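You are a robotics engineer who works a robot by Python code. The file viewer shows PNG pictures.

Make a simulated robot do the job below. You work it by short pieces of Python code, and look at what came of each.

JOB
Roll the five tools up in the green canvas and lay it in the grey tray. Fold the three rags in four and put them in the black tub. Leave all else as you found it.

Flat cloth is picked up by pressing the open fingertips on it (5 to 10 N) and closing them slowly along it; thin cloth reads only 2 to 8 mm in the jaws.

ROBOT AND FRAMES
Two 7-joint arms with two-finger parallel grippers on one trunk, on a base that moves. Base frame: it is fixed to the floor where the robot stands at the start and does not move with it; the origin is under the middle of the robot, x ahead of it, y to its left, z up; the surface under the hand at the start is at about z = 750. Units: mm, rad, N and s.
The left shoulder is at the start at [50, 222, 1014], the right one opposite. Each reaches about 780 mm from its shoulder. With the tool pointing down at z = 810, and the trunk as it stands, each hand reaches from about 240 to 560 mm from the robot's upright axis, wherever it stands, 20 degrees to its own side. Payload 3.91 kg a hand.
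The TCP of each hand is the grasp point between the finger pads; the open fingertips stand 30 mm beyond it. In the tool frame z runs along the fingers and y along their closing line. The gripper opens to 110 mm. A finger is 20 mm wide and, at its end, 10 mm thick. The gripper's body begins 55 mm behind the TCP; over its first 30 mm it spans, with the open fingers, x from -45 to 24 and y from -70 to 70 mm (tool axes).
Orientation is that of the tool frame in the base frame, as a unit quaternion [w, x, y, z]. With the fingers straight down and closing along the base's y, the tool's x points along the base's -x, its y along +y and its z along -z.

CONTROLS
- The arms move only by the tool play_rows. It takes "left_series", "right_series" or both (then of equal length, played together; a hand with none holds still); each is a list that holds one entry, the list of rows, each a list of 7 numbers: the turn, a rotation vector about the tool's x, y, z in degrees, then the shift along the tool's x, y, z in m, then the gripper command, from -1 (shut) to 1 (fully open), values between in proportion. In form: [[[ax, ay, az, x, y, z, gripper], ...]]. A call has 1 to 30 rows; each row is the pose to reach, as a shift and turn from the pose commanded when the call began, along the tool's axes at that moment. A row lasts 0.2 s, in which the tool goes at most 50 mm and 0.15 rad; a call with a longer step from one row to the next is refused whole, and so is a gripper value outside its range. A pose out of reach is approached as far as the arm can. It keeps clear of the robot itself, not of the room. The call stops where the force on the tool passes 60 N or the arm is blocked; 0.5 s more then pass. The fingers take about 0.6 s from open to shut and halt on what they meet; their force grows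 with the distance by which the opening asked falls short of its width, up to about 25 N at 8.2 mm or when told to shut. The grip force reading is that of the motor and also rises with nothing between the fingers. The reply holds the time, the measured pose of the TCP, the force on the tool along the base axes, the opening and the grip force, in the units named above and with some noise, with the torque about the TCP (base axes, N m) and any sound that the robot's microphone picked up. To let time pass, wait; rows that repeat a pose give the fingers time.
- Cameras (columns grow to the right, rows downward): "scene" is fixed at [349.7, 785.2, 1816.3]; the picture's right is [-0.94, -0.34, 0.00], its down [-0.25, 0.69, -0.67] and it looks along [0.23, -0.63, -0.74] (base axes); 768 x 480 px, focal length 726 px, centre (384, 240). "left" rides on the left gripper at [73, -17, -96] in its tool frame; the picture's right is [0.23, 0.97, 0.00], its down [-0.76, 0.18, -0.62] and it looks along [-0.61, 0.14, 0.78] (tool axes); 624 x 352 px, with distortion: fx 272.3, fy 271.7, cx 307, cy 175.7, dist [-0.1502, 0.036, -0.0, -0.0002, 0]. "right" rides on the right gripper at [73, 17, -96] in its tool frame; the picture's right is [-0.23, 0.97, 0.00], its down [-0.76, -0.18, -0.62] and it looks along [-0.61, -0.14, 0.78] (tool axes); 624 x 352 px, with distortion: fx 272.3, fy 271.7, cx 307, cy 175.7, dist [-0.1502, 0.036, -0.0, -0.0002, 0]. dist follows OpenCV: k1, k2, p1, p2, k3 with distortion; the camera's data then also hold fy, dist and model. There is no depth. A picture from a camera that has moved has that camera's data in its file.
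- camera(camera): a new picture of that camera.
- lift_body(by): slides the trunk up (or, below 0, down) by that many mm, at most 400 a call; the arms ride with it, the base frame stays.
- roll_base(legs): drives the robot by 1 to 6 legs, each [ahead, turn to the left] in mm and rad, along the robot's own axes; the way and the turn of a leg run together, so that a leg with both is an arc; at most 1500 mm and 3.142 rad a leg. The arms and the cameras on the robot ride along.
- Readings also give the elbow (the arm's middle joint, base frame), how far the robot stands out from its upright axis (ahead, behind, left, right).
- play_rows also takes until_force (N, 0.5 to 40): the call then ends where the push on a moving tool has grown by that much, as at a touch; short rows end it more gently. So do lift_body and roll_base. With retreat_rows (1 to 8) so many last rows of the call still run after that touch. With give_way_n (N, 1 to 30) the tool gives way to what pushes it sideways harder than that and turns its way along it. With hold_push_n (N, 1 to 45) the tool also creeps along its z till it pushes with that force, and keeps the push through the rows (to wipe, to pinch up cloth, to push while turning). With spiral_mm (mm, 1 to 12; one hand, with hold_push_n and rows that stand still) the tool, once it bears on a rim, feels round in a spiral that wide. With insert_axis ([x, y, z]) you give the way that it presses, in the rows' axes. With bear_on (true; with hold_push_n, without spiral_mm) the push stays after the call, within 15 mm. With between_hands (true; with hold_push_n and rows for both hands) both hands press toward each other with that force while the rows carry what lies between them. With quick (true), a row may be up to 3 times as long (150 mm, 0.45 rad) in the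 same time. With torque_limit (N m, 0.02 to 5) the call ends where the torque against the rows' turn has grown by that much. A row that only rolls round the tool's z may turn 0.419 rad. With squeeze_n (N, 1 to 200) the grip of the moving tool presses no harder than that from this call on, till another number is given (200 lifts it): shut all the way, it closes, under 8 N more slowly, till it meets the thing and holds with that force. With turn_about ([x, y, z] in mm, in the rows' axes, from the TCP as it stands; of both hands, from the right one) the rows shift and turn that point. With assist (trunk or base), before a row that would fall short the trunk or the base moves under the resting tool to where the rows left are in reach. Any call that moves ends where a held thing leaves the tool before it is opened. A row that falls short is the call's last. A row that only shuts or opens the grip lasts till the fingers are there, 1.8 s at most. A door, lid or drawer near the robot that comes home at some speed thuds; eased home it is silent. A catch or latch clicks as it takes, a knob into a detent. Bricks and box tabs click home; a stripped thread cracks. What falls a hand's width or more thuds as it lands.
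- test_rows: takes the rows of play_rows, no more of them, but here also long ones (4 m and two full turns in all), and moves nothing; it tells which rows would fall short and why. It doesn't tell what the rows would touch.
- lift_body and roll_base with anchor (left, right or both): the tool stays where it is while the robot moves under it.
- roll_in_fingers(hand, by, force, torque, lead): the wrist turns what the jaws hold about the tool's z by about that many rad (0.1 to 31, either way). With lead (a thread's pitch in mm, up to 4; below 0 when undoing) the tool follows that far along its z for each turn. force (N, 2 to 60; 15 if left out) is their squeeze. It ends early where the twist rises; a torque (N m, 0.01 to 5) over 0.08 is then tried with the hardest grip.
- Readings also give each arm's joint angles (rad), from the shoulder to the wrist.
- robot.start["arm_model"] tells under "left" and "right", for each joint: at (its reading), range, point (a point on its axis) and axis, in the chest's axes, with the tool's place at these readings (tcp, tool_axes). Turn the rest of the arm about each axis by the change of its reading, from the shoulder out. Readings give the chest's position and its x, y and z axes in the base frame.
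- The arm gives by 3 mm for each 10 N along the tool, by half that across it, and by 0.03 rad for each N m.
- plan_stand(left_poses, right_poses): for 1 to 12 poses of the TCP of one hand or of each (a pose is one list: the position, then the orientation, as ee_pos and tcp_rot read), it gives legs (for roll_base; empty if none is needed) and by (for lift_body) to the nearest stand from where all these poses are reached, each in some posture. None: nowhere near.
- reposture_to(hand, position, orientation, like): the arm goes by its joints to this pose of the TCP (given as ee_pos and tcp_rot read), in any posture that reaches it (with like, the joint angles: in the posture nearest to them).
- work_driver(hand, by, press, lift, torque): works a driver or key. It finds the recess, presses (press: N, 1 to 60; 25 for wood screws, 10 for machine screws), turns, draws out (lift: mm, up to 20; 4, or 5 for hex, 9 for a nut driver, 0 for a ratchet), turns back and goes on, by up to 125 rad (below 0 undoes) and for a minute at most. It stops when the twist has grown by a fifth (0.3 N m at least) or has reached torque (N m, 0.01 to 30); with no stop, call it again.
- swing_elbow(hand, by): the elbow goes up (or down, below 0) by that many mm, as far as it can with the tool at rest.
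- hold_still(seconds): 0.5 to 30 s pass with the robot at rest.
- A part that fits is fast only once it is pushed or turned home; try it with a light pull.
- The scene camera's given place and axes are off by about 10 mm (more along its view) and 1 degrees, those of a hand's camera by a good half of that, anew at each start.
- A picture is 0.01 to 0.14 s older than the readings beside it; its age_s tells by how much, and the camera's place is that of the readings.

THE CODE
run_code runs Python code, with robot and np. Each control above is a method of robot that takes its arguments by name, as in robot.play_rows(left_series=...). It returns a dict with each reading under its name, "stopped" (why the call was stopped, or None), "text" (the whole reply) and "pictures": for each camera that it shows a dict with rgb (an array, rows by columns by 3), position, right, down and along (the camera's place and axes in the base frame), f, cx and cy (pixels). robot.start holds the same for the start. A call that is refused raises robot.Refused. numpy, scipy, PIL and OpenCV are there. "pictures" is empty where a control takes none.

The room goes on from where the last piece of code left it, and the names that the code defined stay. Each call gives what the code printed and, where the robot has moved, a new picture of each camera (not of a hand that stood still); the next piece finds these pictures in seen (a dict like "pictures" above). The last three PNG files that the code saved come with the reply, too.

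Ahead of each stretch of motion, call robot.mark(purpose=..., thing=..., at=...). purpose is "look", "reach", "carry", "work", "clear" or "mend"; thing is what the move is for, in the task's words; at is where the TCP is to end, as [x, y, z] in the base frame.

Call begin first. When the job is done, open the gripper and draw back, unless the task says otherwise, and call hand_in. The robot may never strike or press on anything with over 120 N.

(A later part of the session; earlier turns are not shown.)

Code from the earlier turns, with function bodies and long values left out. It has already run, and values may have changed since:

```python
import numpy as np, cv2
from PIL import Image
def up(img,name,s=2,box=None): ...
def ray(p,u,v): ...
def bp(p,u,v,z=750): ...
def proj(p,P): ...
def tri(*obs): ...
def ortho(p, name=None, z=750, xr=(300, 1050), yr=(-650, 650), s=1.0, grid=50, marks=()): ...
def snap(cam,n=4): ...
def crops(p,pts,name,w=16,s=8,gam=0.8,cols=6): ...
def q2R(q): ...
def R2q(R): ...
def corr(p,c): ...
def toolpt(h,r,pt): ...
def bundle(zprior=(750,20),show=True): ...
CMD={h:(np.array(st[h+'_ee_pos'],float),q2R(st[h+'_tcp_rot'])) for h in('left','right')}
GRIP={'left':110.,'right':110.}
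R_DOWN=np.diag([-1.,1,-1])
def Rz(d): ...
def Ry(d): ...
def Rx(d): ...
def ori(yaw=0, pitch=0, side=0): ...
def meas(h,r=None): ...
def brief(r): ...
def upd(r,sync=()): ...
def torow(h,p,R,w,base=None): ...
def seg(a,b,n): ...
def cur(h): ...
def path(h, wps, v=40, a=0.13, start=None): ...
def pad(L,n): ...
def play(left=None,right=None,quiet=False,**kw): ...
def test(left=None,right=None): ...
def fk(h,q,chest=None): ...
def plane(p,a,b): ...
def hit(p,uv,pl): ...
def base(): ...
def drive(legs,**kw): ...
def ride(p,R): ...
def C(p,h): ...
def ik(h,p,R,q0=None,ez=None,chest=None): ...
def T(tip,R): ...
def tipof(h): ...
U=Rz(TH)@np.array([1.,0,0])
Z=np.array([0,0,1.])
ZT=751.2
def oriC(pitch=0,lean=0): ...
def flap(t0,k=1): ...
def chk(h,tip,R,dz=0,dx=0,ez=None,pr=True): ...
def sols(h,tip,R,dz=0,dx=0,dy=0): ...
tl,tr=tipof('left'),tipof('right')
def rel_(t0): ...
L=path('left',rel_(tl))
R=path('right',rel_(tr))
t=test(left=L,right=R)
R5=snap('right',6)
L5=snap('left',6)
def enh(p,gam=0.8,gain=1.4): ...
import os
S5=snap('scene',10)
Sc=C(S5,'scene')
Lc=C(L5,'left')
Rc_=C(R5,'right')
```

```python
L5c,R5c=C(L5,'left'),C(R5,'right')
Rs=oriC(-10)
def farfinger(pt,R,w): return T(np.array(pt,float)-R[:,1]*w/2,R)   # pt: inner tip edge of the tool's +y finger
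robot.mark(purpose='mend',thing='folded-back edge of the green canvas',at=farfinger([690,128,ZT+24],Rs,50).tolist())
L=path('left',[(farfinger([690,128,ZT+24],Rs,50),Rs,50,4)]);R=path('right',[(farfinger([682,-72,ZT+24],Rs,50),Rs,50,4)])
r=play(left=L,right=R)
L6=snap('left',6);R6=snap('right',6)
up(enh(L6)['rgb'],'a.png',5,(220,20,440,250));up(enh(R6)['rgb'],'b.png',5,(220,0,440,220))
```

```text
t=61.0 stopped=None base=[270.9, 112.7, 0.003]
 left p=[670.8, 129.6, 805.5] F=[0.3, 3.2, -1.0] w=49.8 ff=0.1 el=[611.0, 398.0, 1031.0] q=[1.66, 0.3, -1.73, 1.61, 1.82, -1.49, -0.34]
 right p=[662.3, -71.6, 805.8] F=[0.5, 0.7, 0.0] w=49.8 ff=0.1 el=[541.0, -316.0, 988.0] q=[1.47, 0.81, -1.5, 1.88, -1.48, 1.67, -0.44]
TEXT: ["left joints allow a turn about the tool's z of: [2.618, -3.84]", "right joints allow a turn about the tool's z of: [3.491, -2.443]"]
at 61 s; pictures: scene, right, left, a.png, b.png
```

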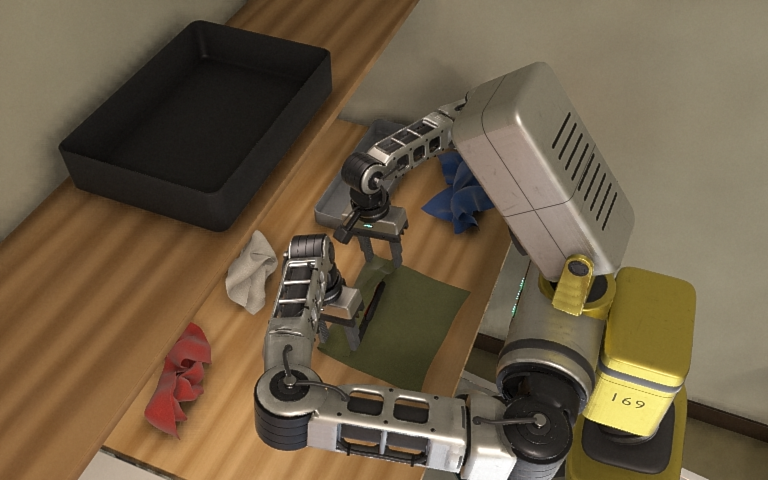

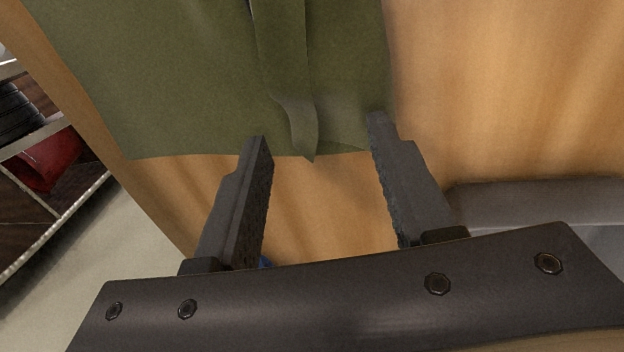

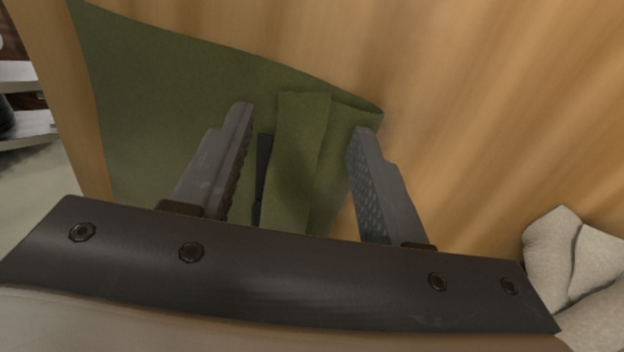

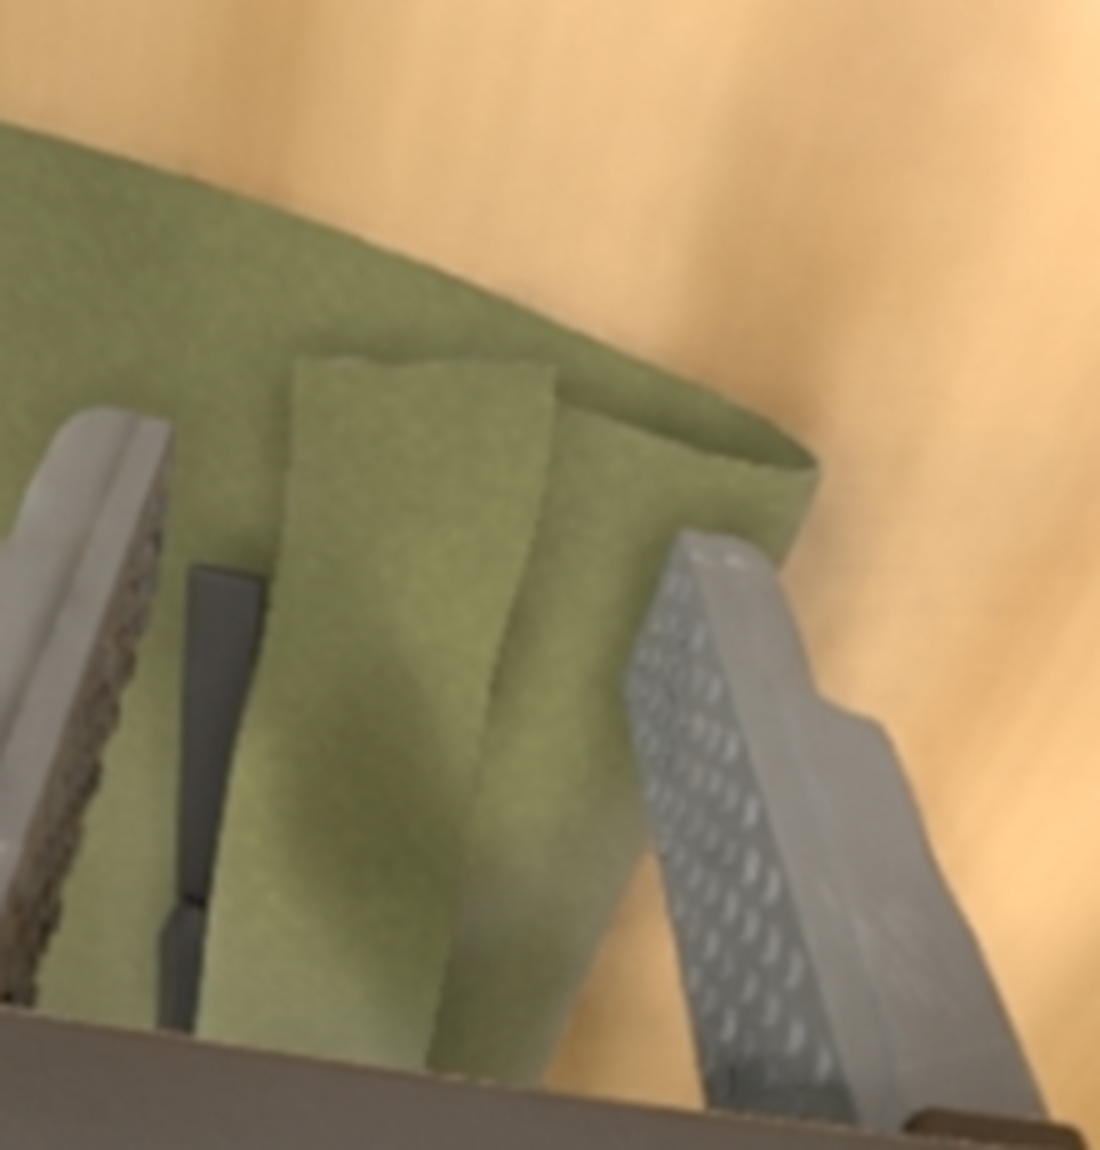

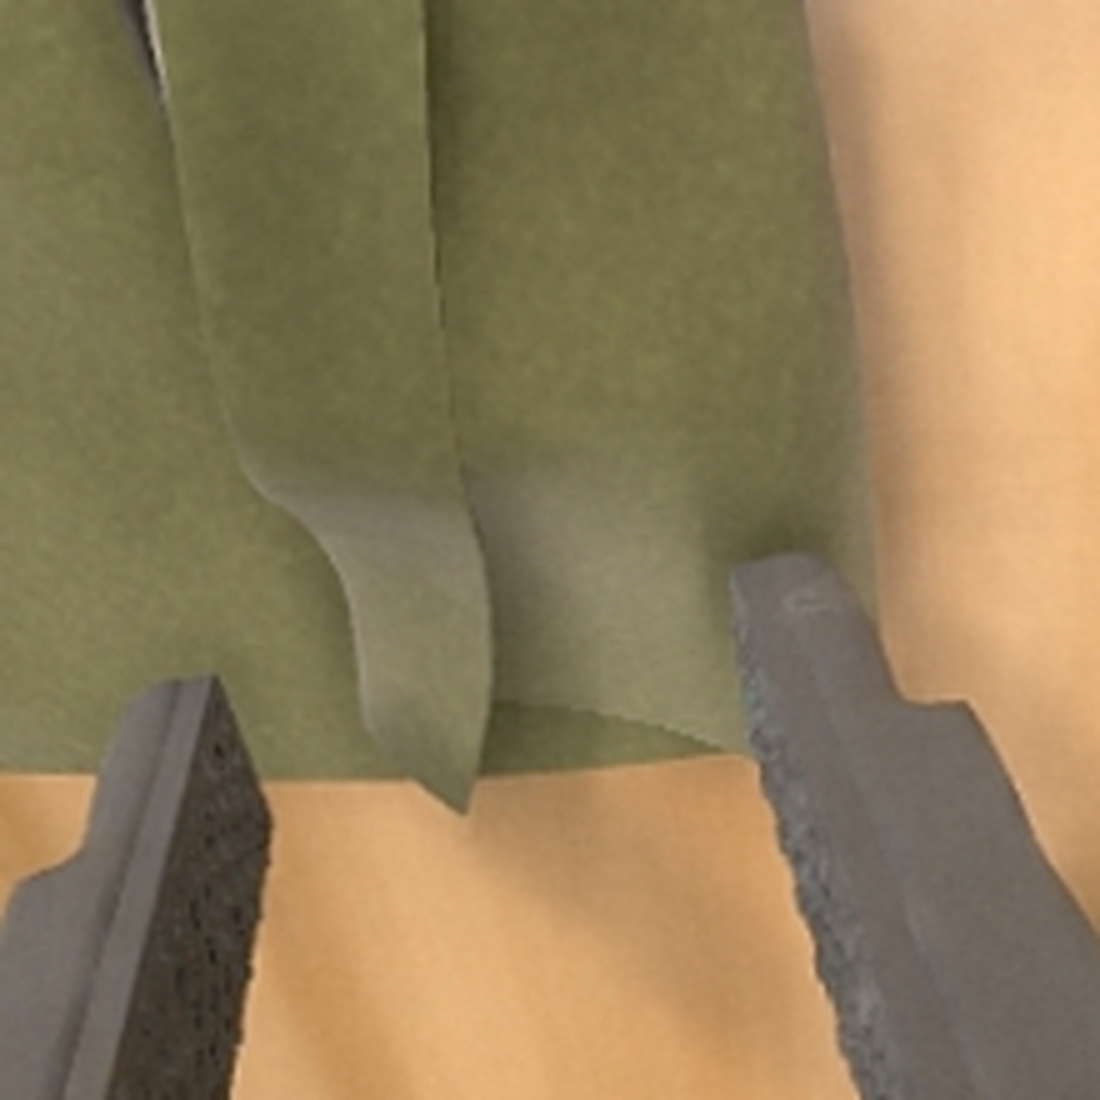

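```python
L6c,R6c=C(L6,'left'),C(R6,'right')
def px(u,v,s,o): return ((u+.5)/s-.5+o[0],(v+.5)/s-.5+o[1])
for nm,a,b in[('L free corner',(647,165),(557,365)),('L fold corner',(383,160),(295,360)),('L far fold',(908,250),(818,465)),('file tip',(257,402),(190,565))]:
    print(nm,tri((L5c,*px(*a,6,(250,20))),(L6c,*px(*b,5,(220,20)))))
for nm,a,b in[('R free corner',(487,870),(467,816)),('R fold corner',(370,797),(372,730)),('R kink fold',(355,565),(262,487)),('R kink free',(543,560),(468,505))]:
    print(nm,tri((R5c,*px(*a,6,(260,0))),(R6c,*px(*b,5,(220,0)))))
```

```text
L free corner (array([674.5, 144.3, 750.1]), [np.float64(0.1), np.float64(0.1)])
L fold corner (array([645.7, 139.7, 753.8]), [np.float64(0.3), np.float64(0.3)])
L far fold (array([704.8, 142.3, 755.2]), [np.float64(0.1), np.float64(0.1)])
file tip (array([636.1, 110.6, 754.6]), [np.float64(0.0), np.float64(0.0)])
R free corner (array([647.5, -93.4, 766.4]), [np.float64(0.1), np.float64(0.1)])
R fold corner (array([634.9, -87. , 754. ]), [np.float64(0.6), np.float64(0.6)])
R kink fold (array([642.7, -45.8, 776.4]), [np.float64(0.3), np.float64(0.3)])
R kink free (array([661.5, -50.5, 777.6]), [np.float64(0.2), np.float64(0.2)])
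at 61 s; pictures: none, as the robot has not moved
```

```python
def sw(pts): return [(farfinger(p,Rs,50),Rs,50,n) for p,n in pts]
L=path('left',sw([([690,124,ZT+7],2),([672,125,ZT+6],3),([612,130,ZT+6],8)]))
R=path('right',sw([([680,-72,ZT+10],2),([662,-71,ZT+9],3),([604,-70,ZT+7],8)]))
robot.mark(purpose='mend',thing='folded-back edge of the green canvas',at=L[-1][0].tolist())
r=play(left=L,right=R)
L6=snap('left',4);R6=snap('right',4);S5=snap('scene',4)
up(enh(L6)['rgb'],'a.png',4,(220,20,520,250));up(enh(R6)['rgb'],'b.png',4,(220,0,520,220));up(enh(S5)['rgb'],'c.png',6,(300,230,480,400))
```

```text
t=64.0 stopped=None base=[270.9, 112.7, 0.003]
 left p=[592.2, 132.0, 788.1] F=[2.1, 1.7, 0.1] w=49.8 ff=0.0 el=[607.0, 413.0, 1026.0] q=[1.64, 0.35, -1.76, 1.93, 1.76, -1.41, -0.08]
 right p=[584.2, -69.5, 789.3] F=[1.3, 0.3, 0.5] w=49.8 ff=0.0 el=[515.0, -340.0, 979.0] q=[1.41, 0.92, -1.51, 2.2, -1.52, 1.62, -0.24]
TEXT: ["left joints allow a turn about the tool's z of: [2.793, -3.665]", "right joints allow a turn about the tool's z of: [3.142, -2.618]"]
at 64 s; pictures: scene, right, left, a.png, b.png, c.png
```

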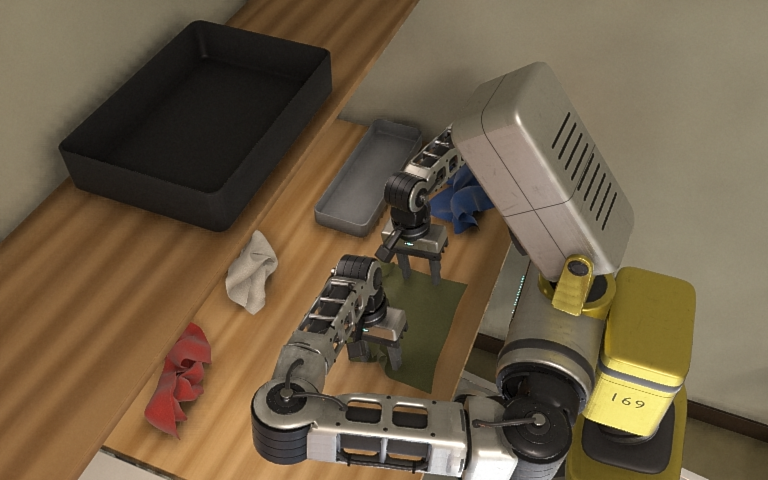

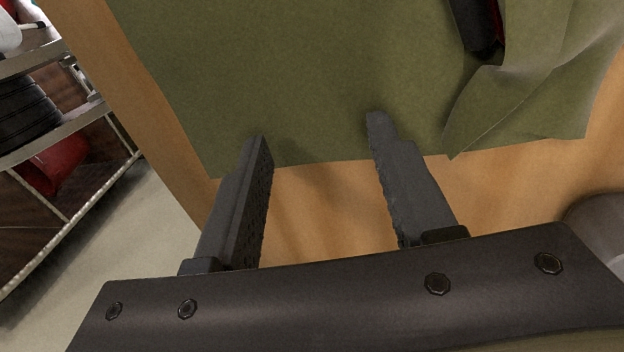

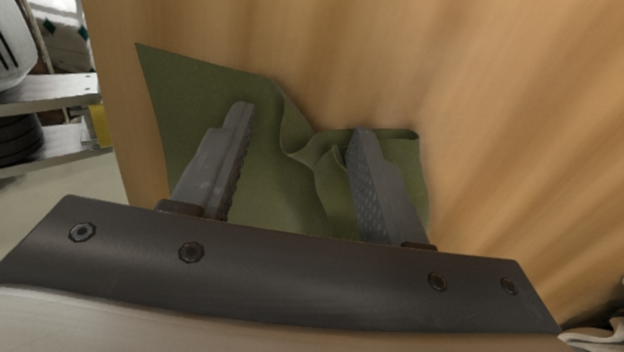

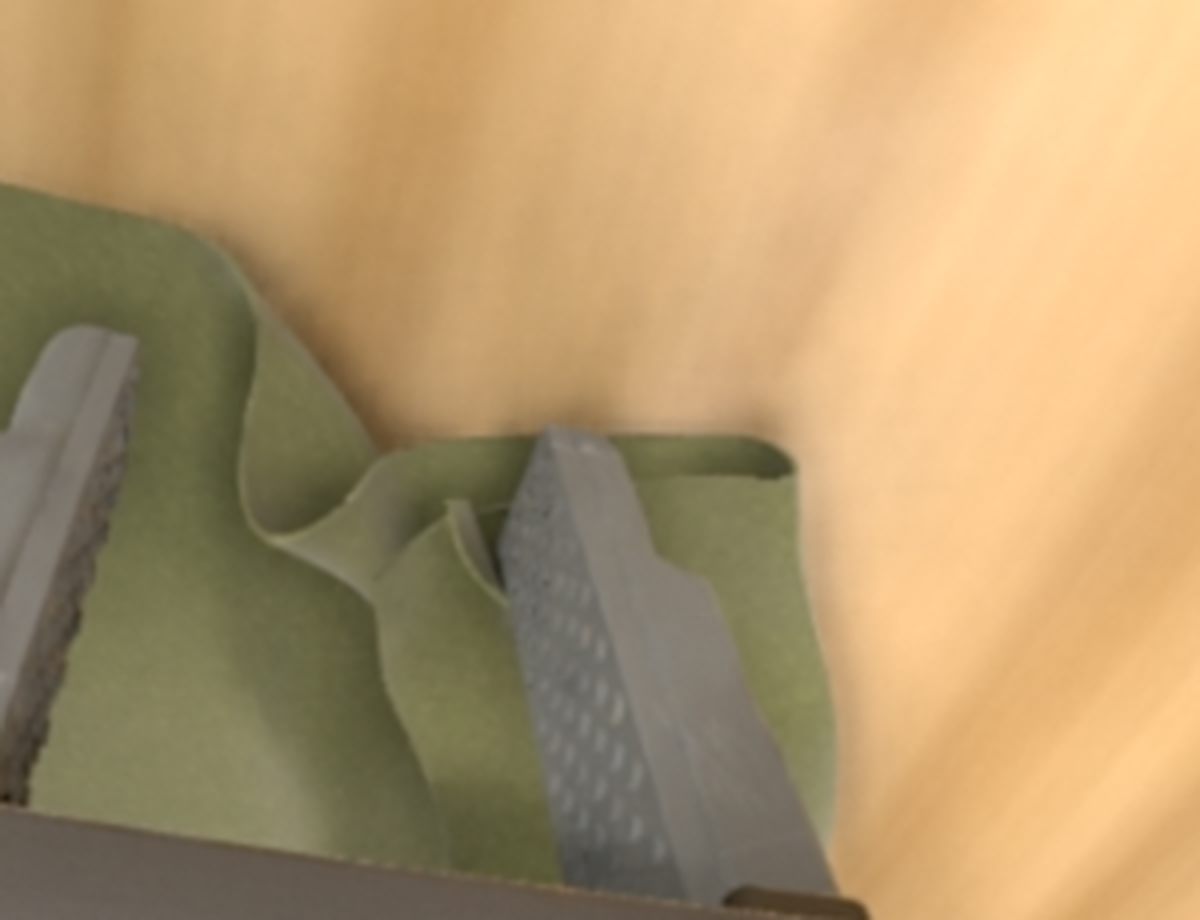

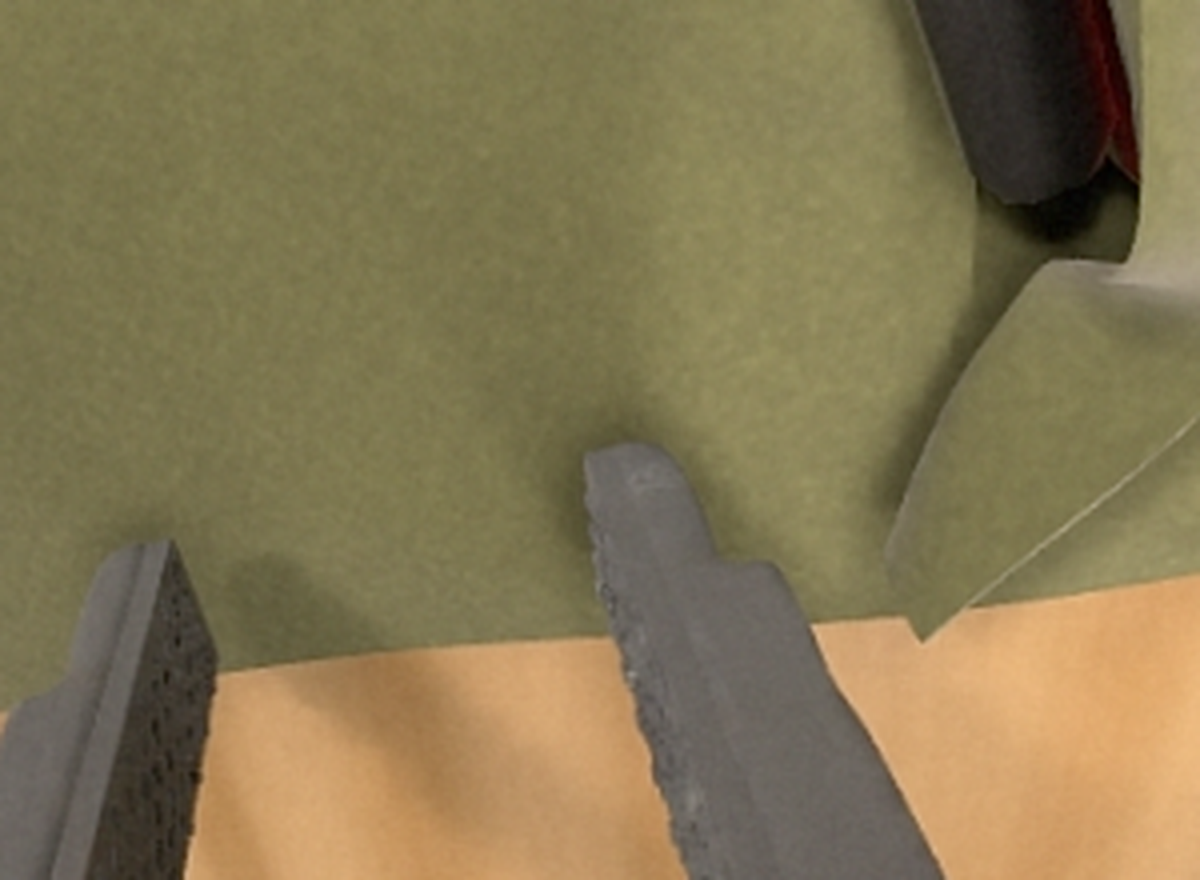

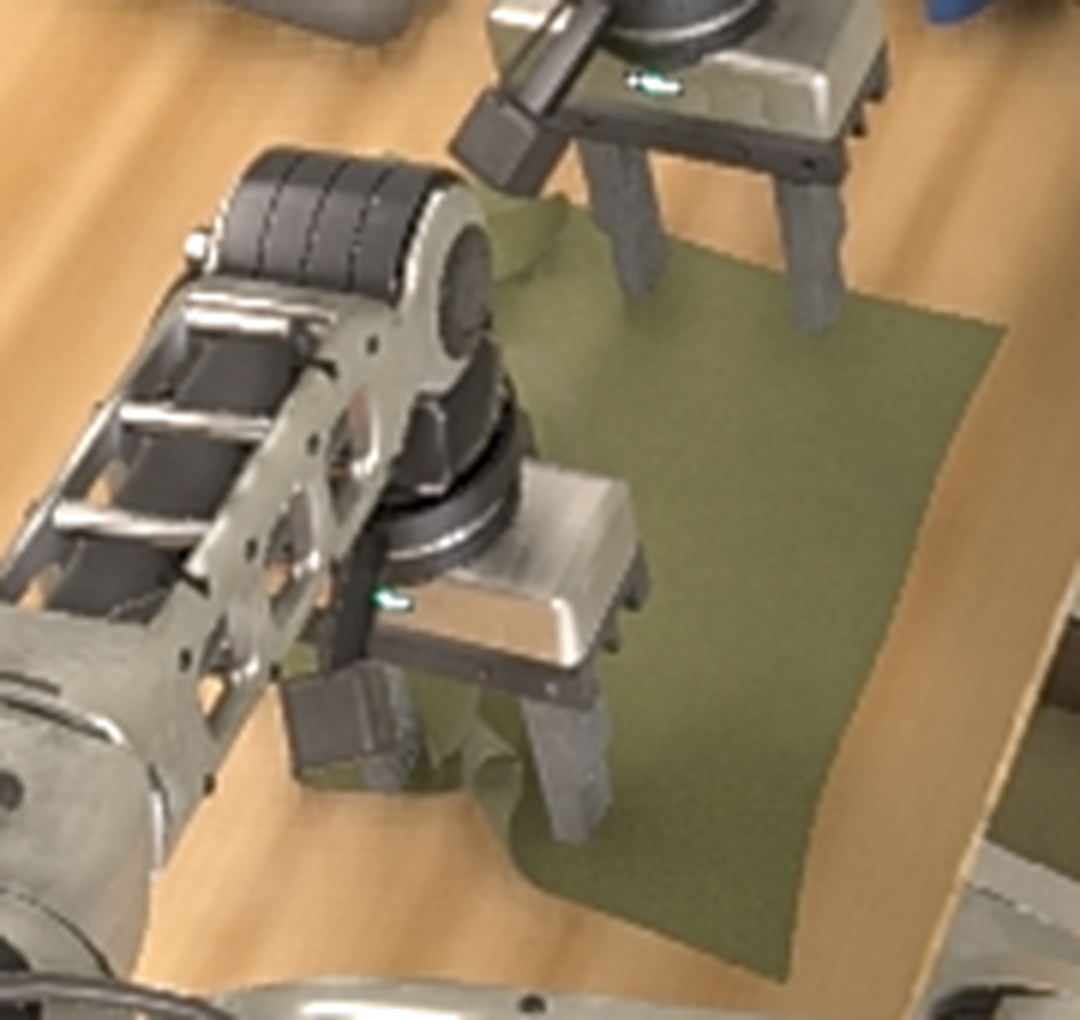

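```python
def orth3(views,z,xr,yr,s,name='c.png',grid=20,gain=1.4,horiz=False):
    ims=[]
    for p in views:
        ortho(enh(p,0.8,gain),'tmp_.png',z=z,xr=xr,yr=yr,s=s,grid=grid);ims.append(np.array(Image.open('tmp_.png')))
    os.remove('tmp_.png');Image.fromarray((np.hstack if horiz else np.vstack)(ims)).save(name)
ortho(enh(C(L6,'left')),'a.png',z=ZT+4,xr=(450,740),yr=(-130,190),s=3,grid=20)
ortho(enh(C(R6,'right')),'b.png',z=ZT+8,xr=(450,740),yr=(-130,190),s=3,grid=20)
ortho(enh(C(S5,'scene')),'c.png',z=ZT+1,xr=(450,740),yr=(-130,190),s=3,grid=20)
```

```text
at 64 s; pictures: a.png, b.png, c.png
```

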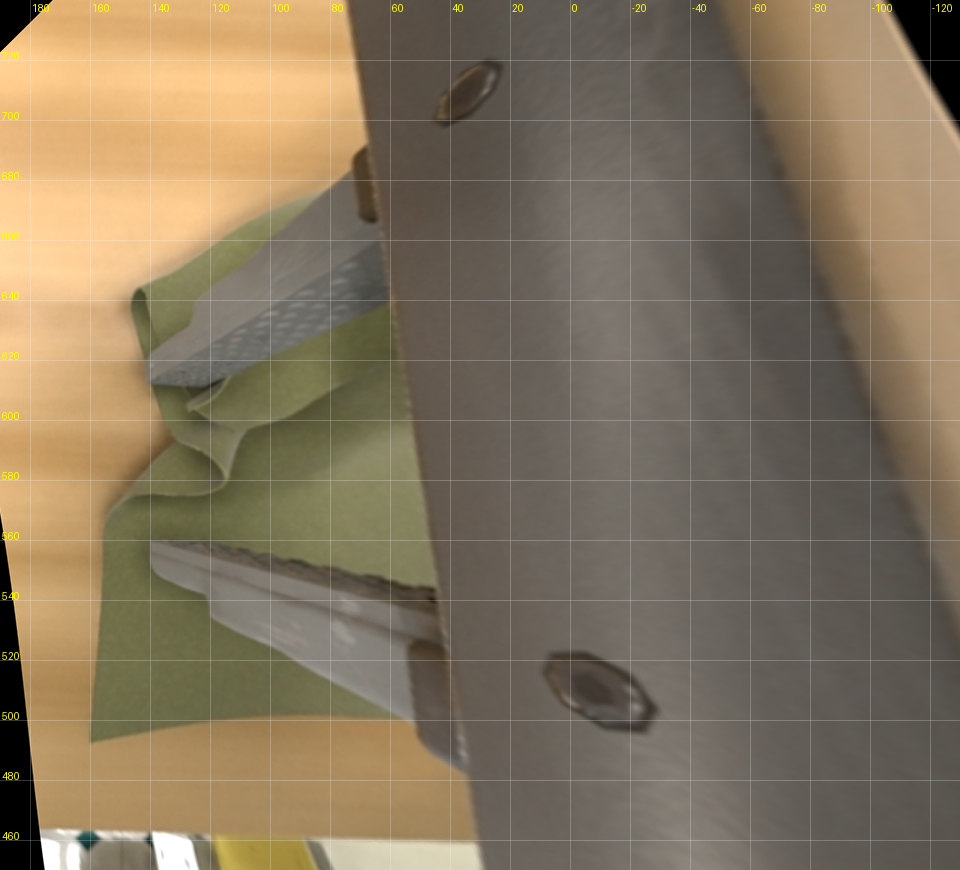

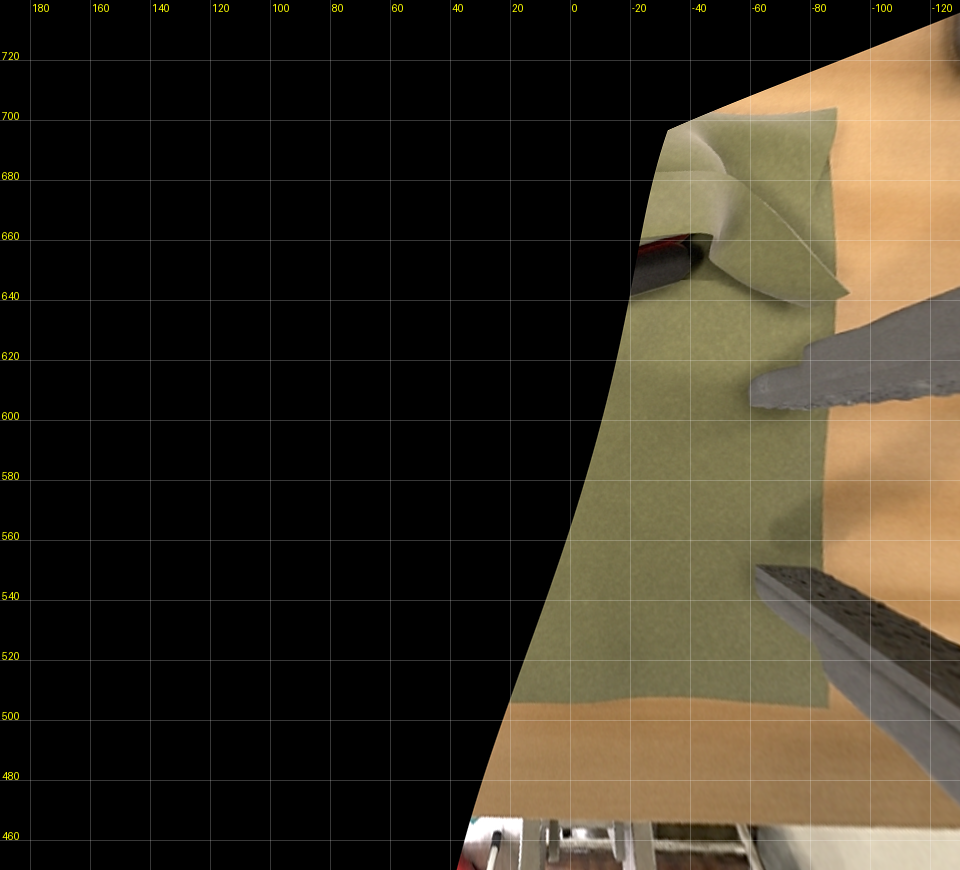

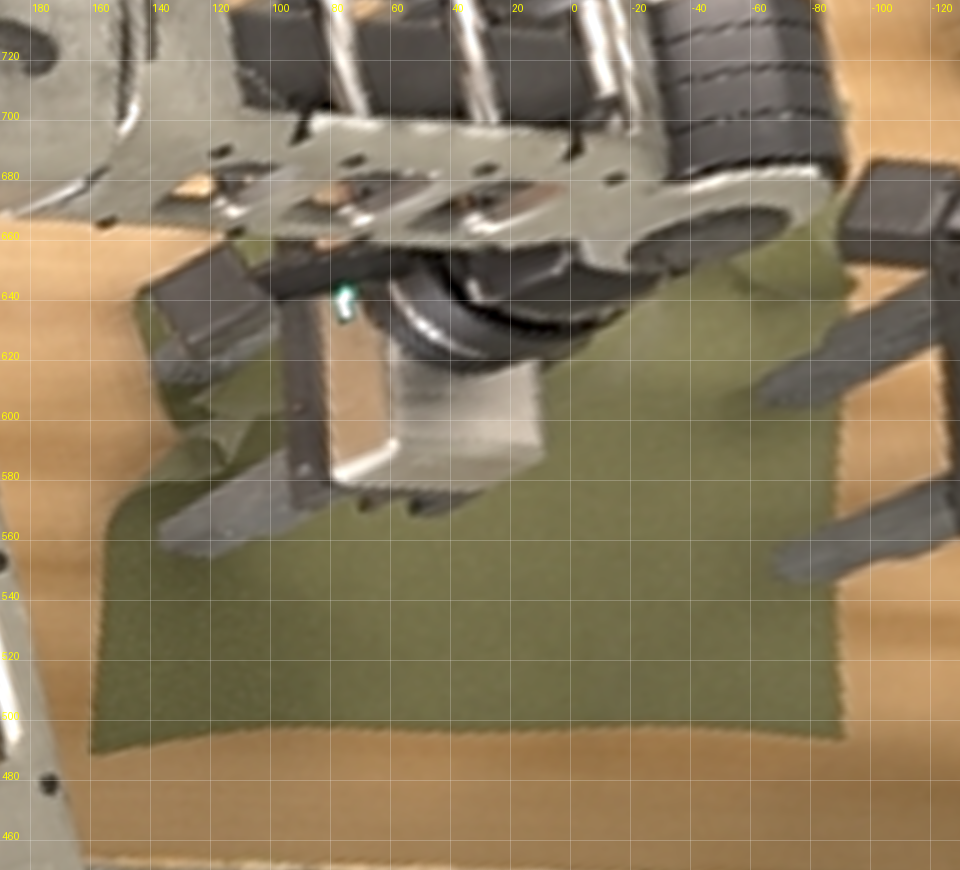

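```python
def oriT(th,pitch=0,lean=0): return Rz(th)@Ry(-pitch)@Rx(lean)@Rz(-90)@R_DOWN
Rg=oriT(13)
tl=tipof('left');tr=tipof('right')
robot.mark(purpose='mend',thing='skewed pile of tools in the green canvas',at=T([658,28,ZT+55],Rg).tolist())
L=path('left',[(T(tl+[2,4,30],Rs),Rs,50,3),(T([615,215,ZT+60],oriC(0)),oriC(0),60,4)])
R=path('right',[(T(tr+[0,0,35],Rs),Rs,50,3),(T([658,26,ZT+55],Rg),Rg,90,4)])
t=test(left=L,right=R)
if 'every row' in t['text']:
    r=play(left=L,right=R)
    L6=snap('left',4);R6=snap('right',4);S5=snap('scene',4)
    ortho(enh(C(L6,'left')),'a.png',z=ZT+8,xr=(480,740),yr=(-130,190),s=3,grid=20)
    ortho(enh(C(R6,'right')),'b.png',z=ZT+8,xr=(480,740),yr=(-130,190),s=3,grid=20)
    up(enh(S5)['rgb'],'c.png',6,(300,230,480,400))
```

```text
every row is in reach
t=66.1 stopped=None base=[270.9, 112.7, 0.003]
 left p=[614.7, 216.0, 838.3] F=[-1.3, 0.5, -0.1] w=60.8 ff=0.0 el=[563.0, 498.0, 1058.0] q=[1.78, 0.66, -1.73, 2.14, 1.7, -1.46, -0.17]
 right p=[657.6, 26.0, 832.9] F=[0.5, 0.3, 0.0] w=90.2 ff=0.0 el=[587.0, -252.0, 1004.0] q=[1.54, 0.55, -1.5, 1.93, -1.57, 1.64, -0.41]
TEXT: ["left joints allow a turn about the tool's z of: [2.793, -3.142]", "right joints allow a turn about the tool's z of: [3.316, -2.443]"]
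at 66 s; pictures: scene, right, left, a.png, b.png, c.png
```

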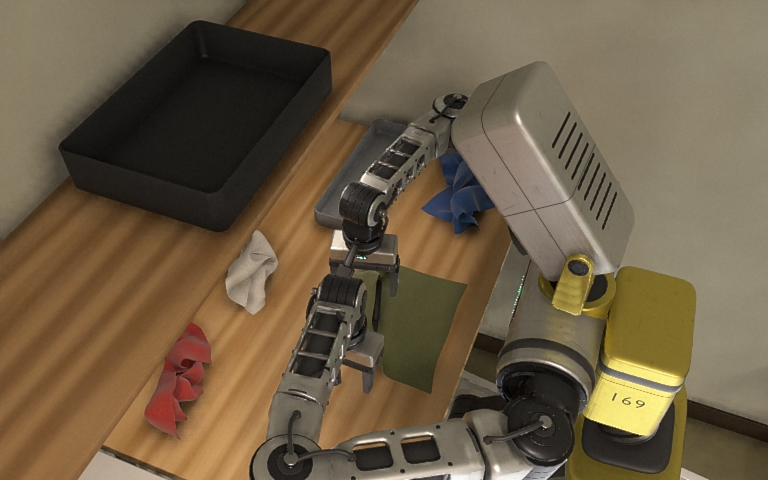

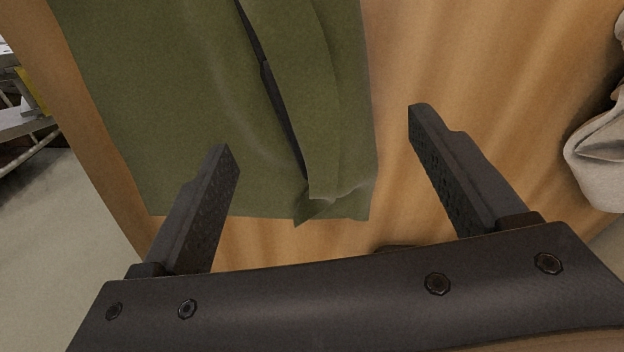

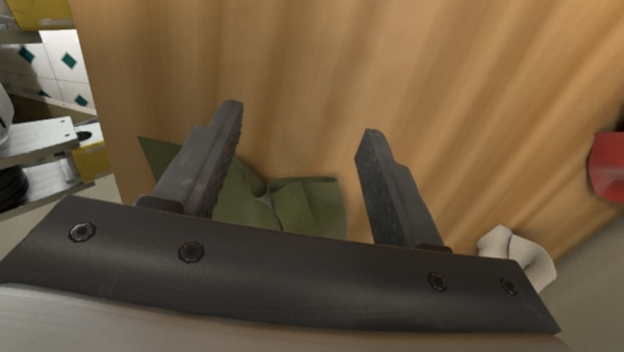

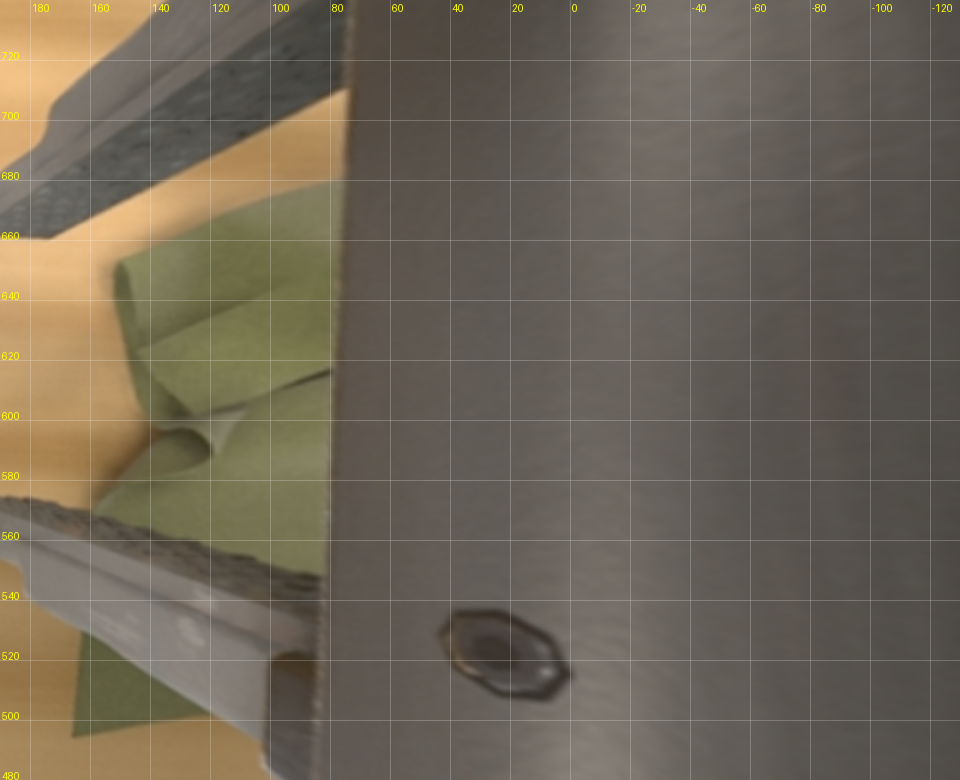

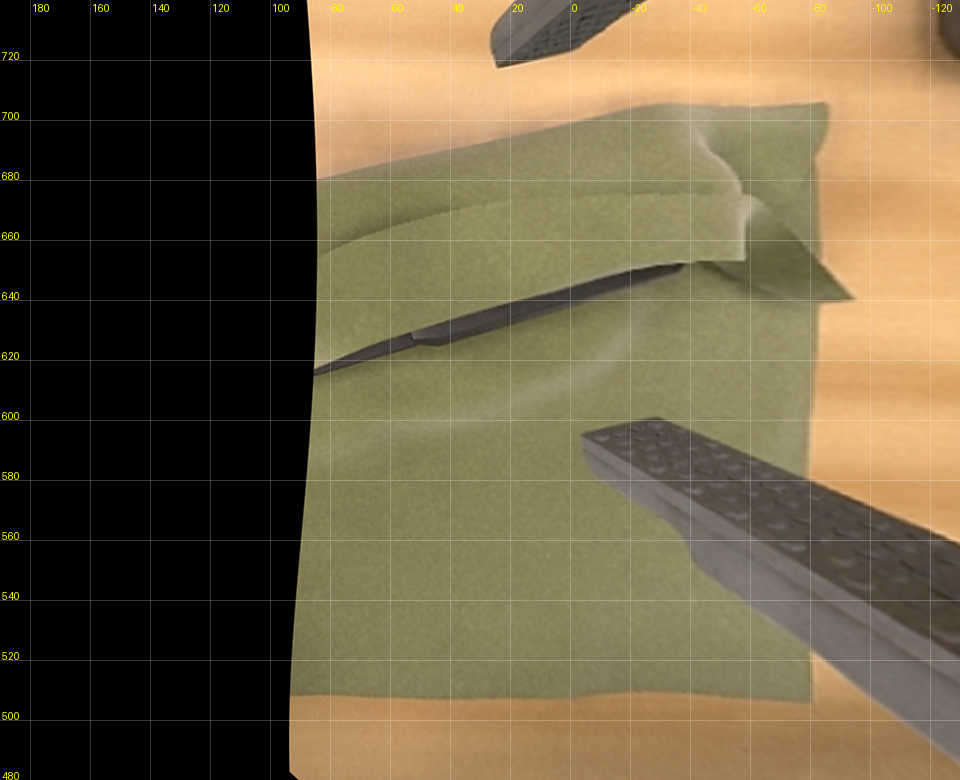

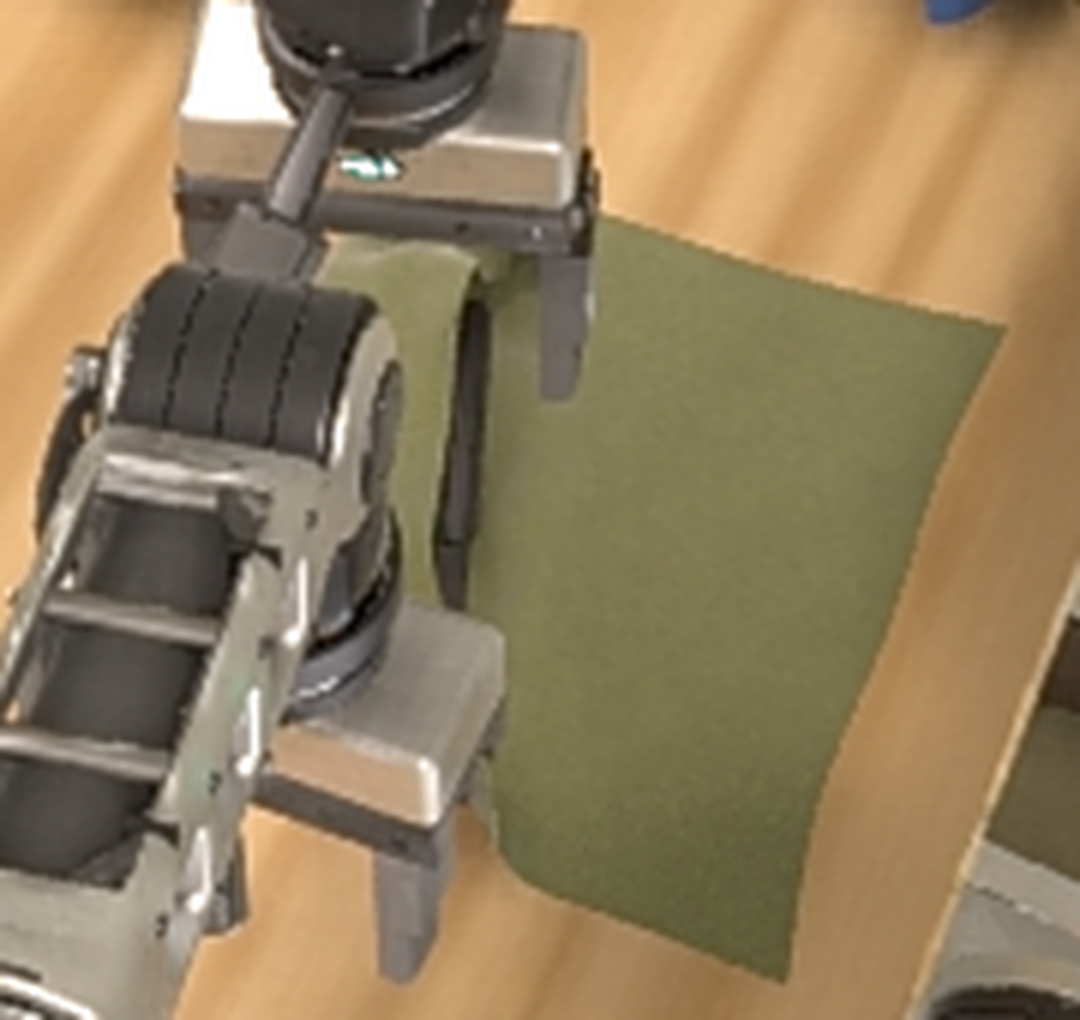

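```python
Rg=oriT(14.5)
robot.mark(purpose='work',thing='green canvas: gather the tools into a bundle',at=T([662,25,ZT+4],Rg).tolist())
r=play(right=path('right',[(T([662,25,ZT+30],Rg),Rg,75),(T([662,25,ZT+4],Rg),Rg,75,3)]),until_force=10)
if not r['stopped']:
    r=play(right=path('right',[(None,None,30,6),(None,None,0)]))
    R6=snap('right',4);S5=snap('scene',4)
    up(enh(R6)['rgb'],'a.png',4,(180,0,460,260));up(enh(S5)['rgb'],'c.png',6,(300,230,480,400))
```

```text
t=68.5 stopped=None base=[270.9, 112.7, 0.003]
 left p=[614.6, 215.7, 838.2] F=[-1.4, 0.4, 0.0] w=60.8 ff=0.0 el=[563.0, 498.0, 1058.0] q=[1.78, 0.66, -1.73, 2.14, 1.7, -1.46, -0.17]
 right p=[661.4, 24.7, 781.6] F=[0.6, 1.3, 1.7] w=75.2 ff=0.0 el=[585.0, -252.0, 979.0] q=[1.45, 0.55, -1.56, 1.91, -1.68, 1.56, -0.46]
TEXT: ["right joints allow a turn about the tool's z of: [3.491, -2.443]"]
t=75.3 stopped=None base=[270.9, 112.7, 0.003]
 left p=[614.6, 215.7, 838.2] F=[-1.4, 0.4, -0.1] w=60.8 ff=0.0 el=[563.0, 498.0, 1058.0] q=[1.78, 0.66, -1.73, 2.14, 1.7, -1.46, -0.17]
 right p=[661.5, 24.7, 781.1] F=[0.3, 1.9, 1.9] w=51.5 ff=25.3 el=[585.0, -252.0, 978.0] q=[1.45, 0.55, -1.56, 1.91, -1.68, 1.56, -0.46]
TEXT: ["right joints allow a turn about the tool's z of: [3.491, -2.443]"]
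at 75 s; pictures: scene, right, a.png, c.png
```

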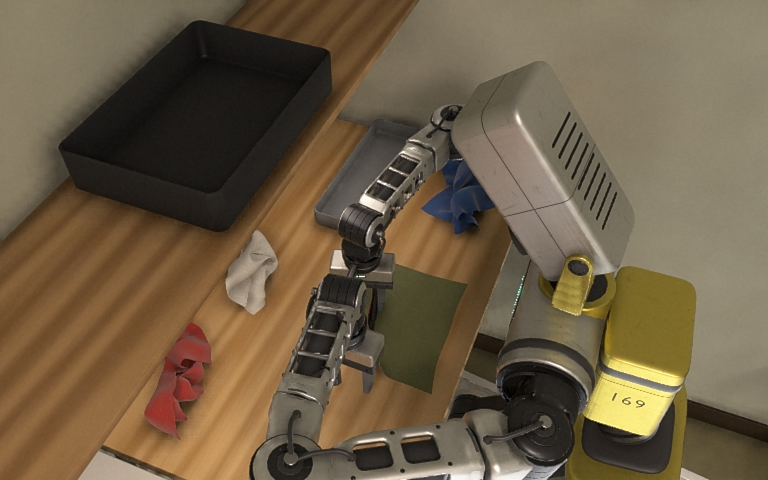

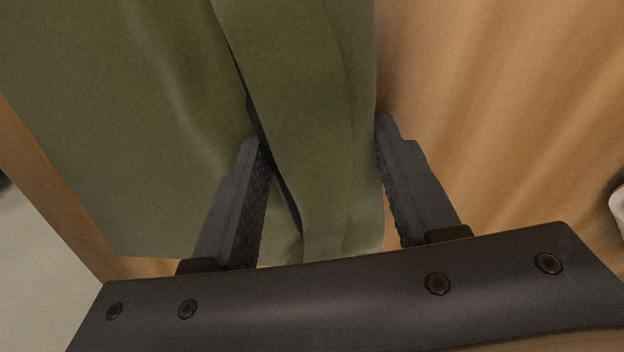

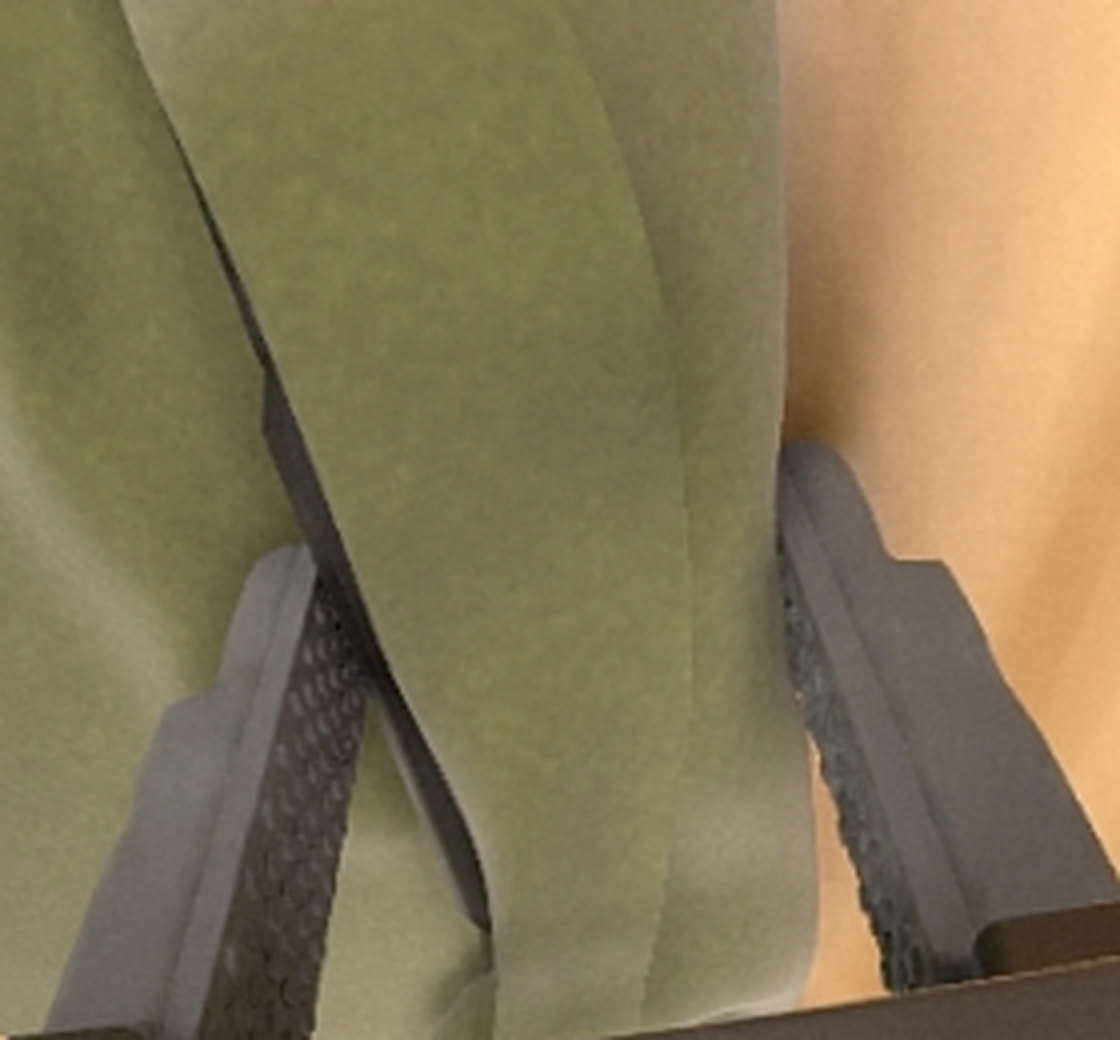

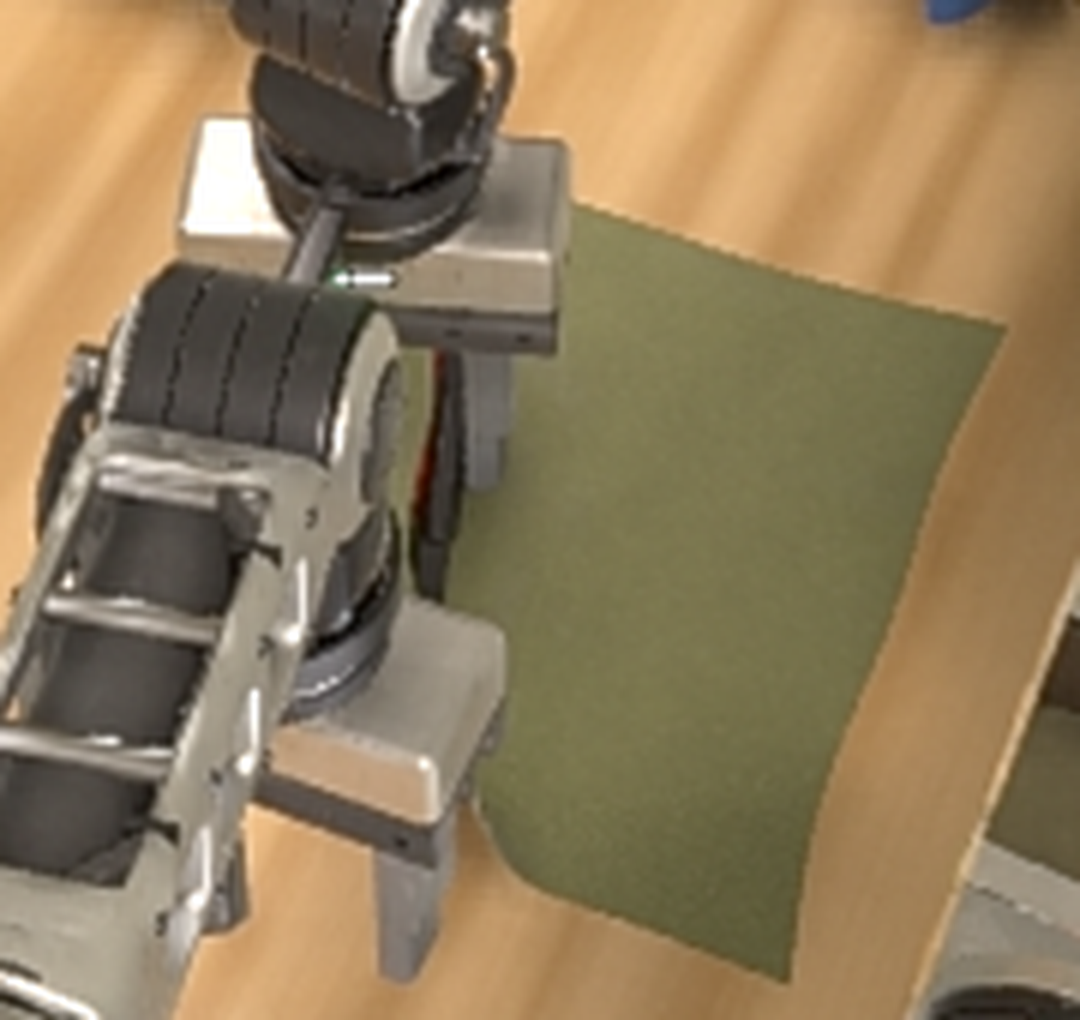

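```python
def sync(*hs):
    for h in hs or ('left','right'): CMD[h]=meas(h)
_play=play
def play(left=None,right=None,quiet=False,**kw):
    D={h:L for h,L in(('left',left),('right',right)) if L}
    n=max(len(L) for L in D.values());D={h:pad(L,n) for h,L in D.items()}
    k=int(np.ceil(n/30));sz=int(np.ceil(n/k))
    for i in range(0,n,sz):
        args={h+'_series':[[torow(h,*s) for s in L[i:i+sz]]] for h,L in D.items()}
        r=robot.play_rows(**args,**kw);upd(r)
        for h,L in D.items():
            e=L[i:i+sz][-1];GRIP[h]=e[2];CMD[h]=(e[0].copy(),e[1].copy())
            p,R=meas(h);F=np.array(r[h+'_contact_force']);d=p-e[0]
            if 'hold_push_n' in kw or r['stopped']:
                CMD[h]=(p+R[:,2]*0.3*max(0,-F@R[:,2]),R)
            elif np.linalg.norm(d)>8 or (np.linalg.norm(F)<4.5 and np.linalg.norm(d)>1.6):
                CMD[h]=(p,R);print('resync',h,d.round(1))
        if r['stopped']: break
    if not quiet: brief(r)
    extra=[l for l in r['text'].split('\n') if not any(l.startswith(x) for x in('t:','left_','right_','trunk travel','robot x','stands out','chest ','left joints allow','right joints allow'))]
    if extra: print('TEXT:',extra)
    return r
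sync()
Rg=oriT(-2)
robot.mark(purpose='work',thing='green canvas: straighten the bundle',at=T([700,22,ZT+2.5],Rg).tolist())
R=path('right',[(T([664,25,ZT+2.5],oriT(13)),oriT(13),0,2),(T([686,23,ZT+2.5],Rg),Rg,0,5),(T([700,22,ZT+2.5],Rg),Rg,0,3)])
L=path('left',[(T([570,170,ZT+60],oriT(-2)),oriT(-2),40,10)])
r=play(left=L,right=R)
R6=snap('right',4);S5=snap('scene',4);L6=snap('left',4)
ortho(enh(C(L6,'left')),'a.png',z=ZT+2,xr=(480,760),yr=(-130,190),s=3,grid=20)
ortho(enh(C(S5,'scene')),'c.png',z=ZT+2,xr=(480,760),yr=(-130,190),s=3,grid=20)
```

```text
t=77.8 stopped=None base=[270.9, 112.7, 0.003]
 left p=[570.2, 169.6, 840.5] F=[0.8, 1.2, -1.5] w=39.8 ff=0.1 el=[587.0, 454.0, 1065.0] q=[1.78, 0.5, -1.7, 2.22, 1.71, -1.45, 0.09]
 right p=[700.5, 21.5, 783.8] F=[1.1, -0.4, -0.9] w=51.5 ff=25.0 el=[588.0, -245.0, 978.0] q=[1.45, 0.52, -1.54, 1.76, -1.68, 1.56, -0.3]
at 81 s; pictures: scene, right, left, a.png, c.png
```

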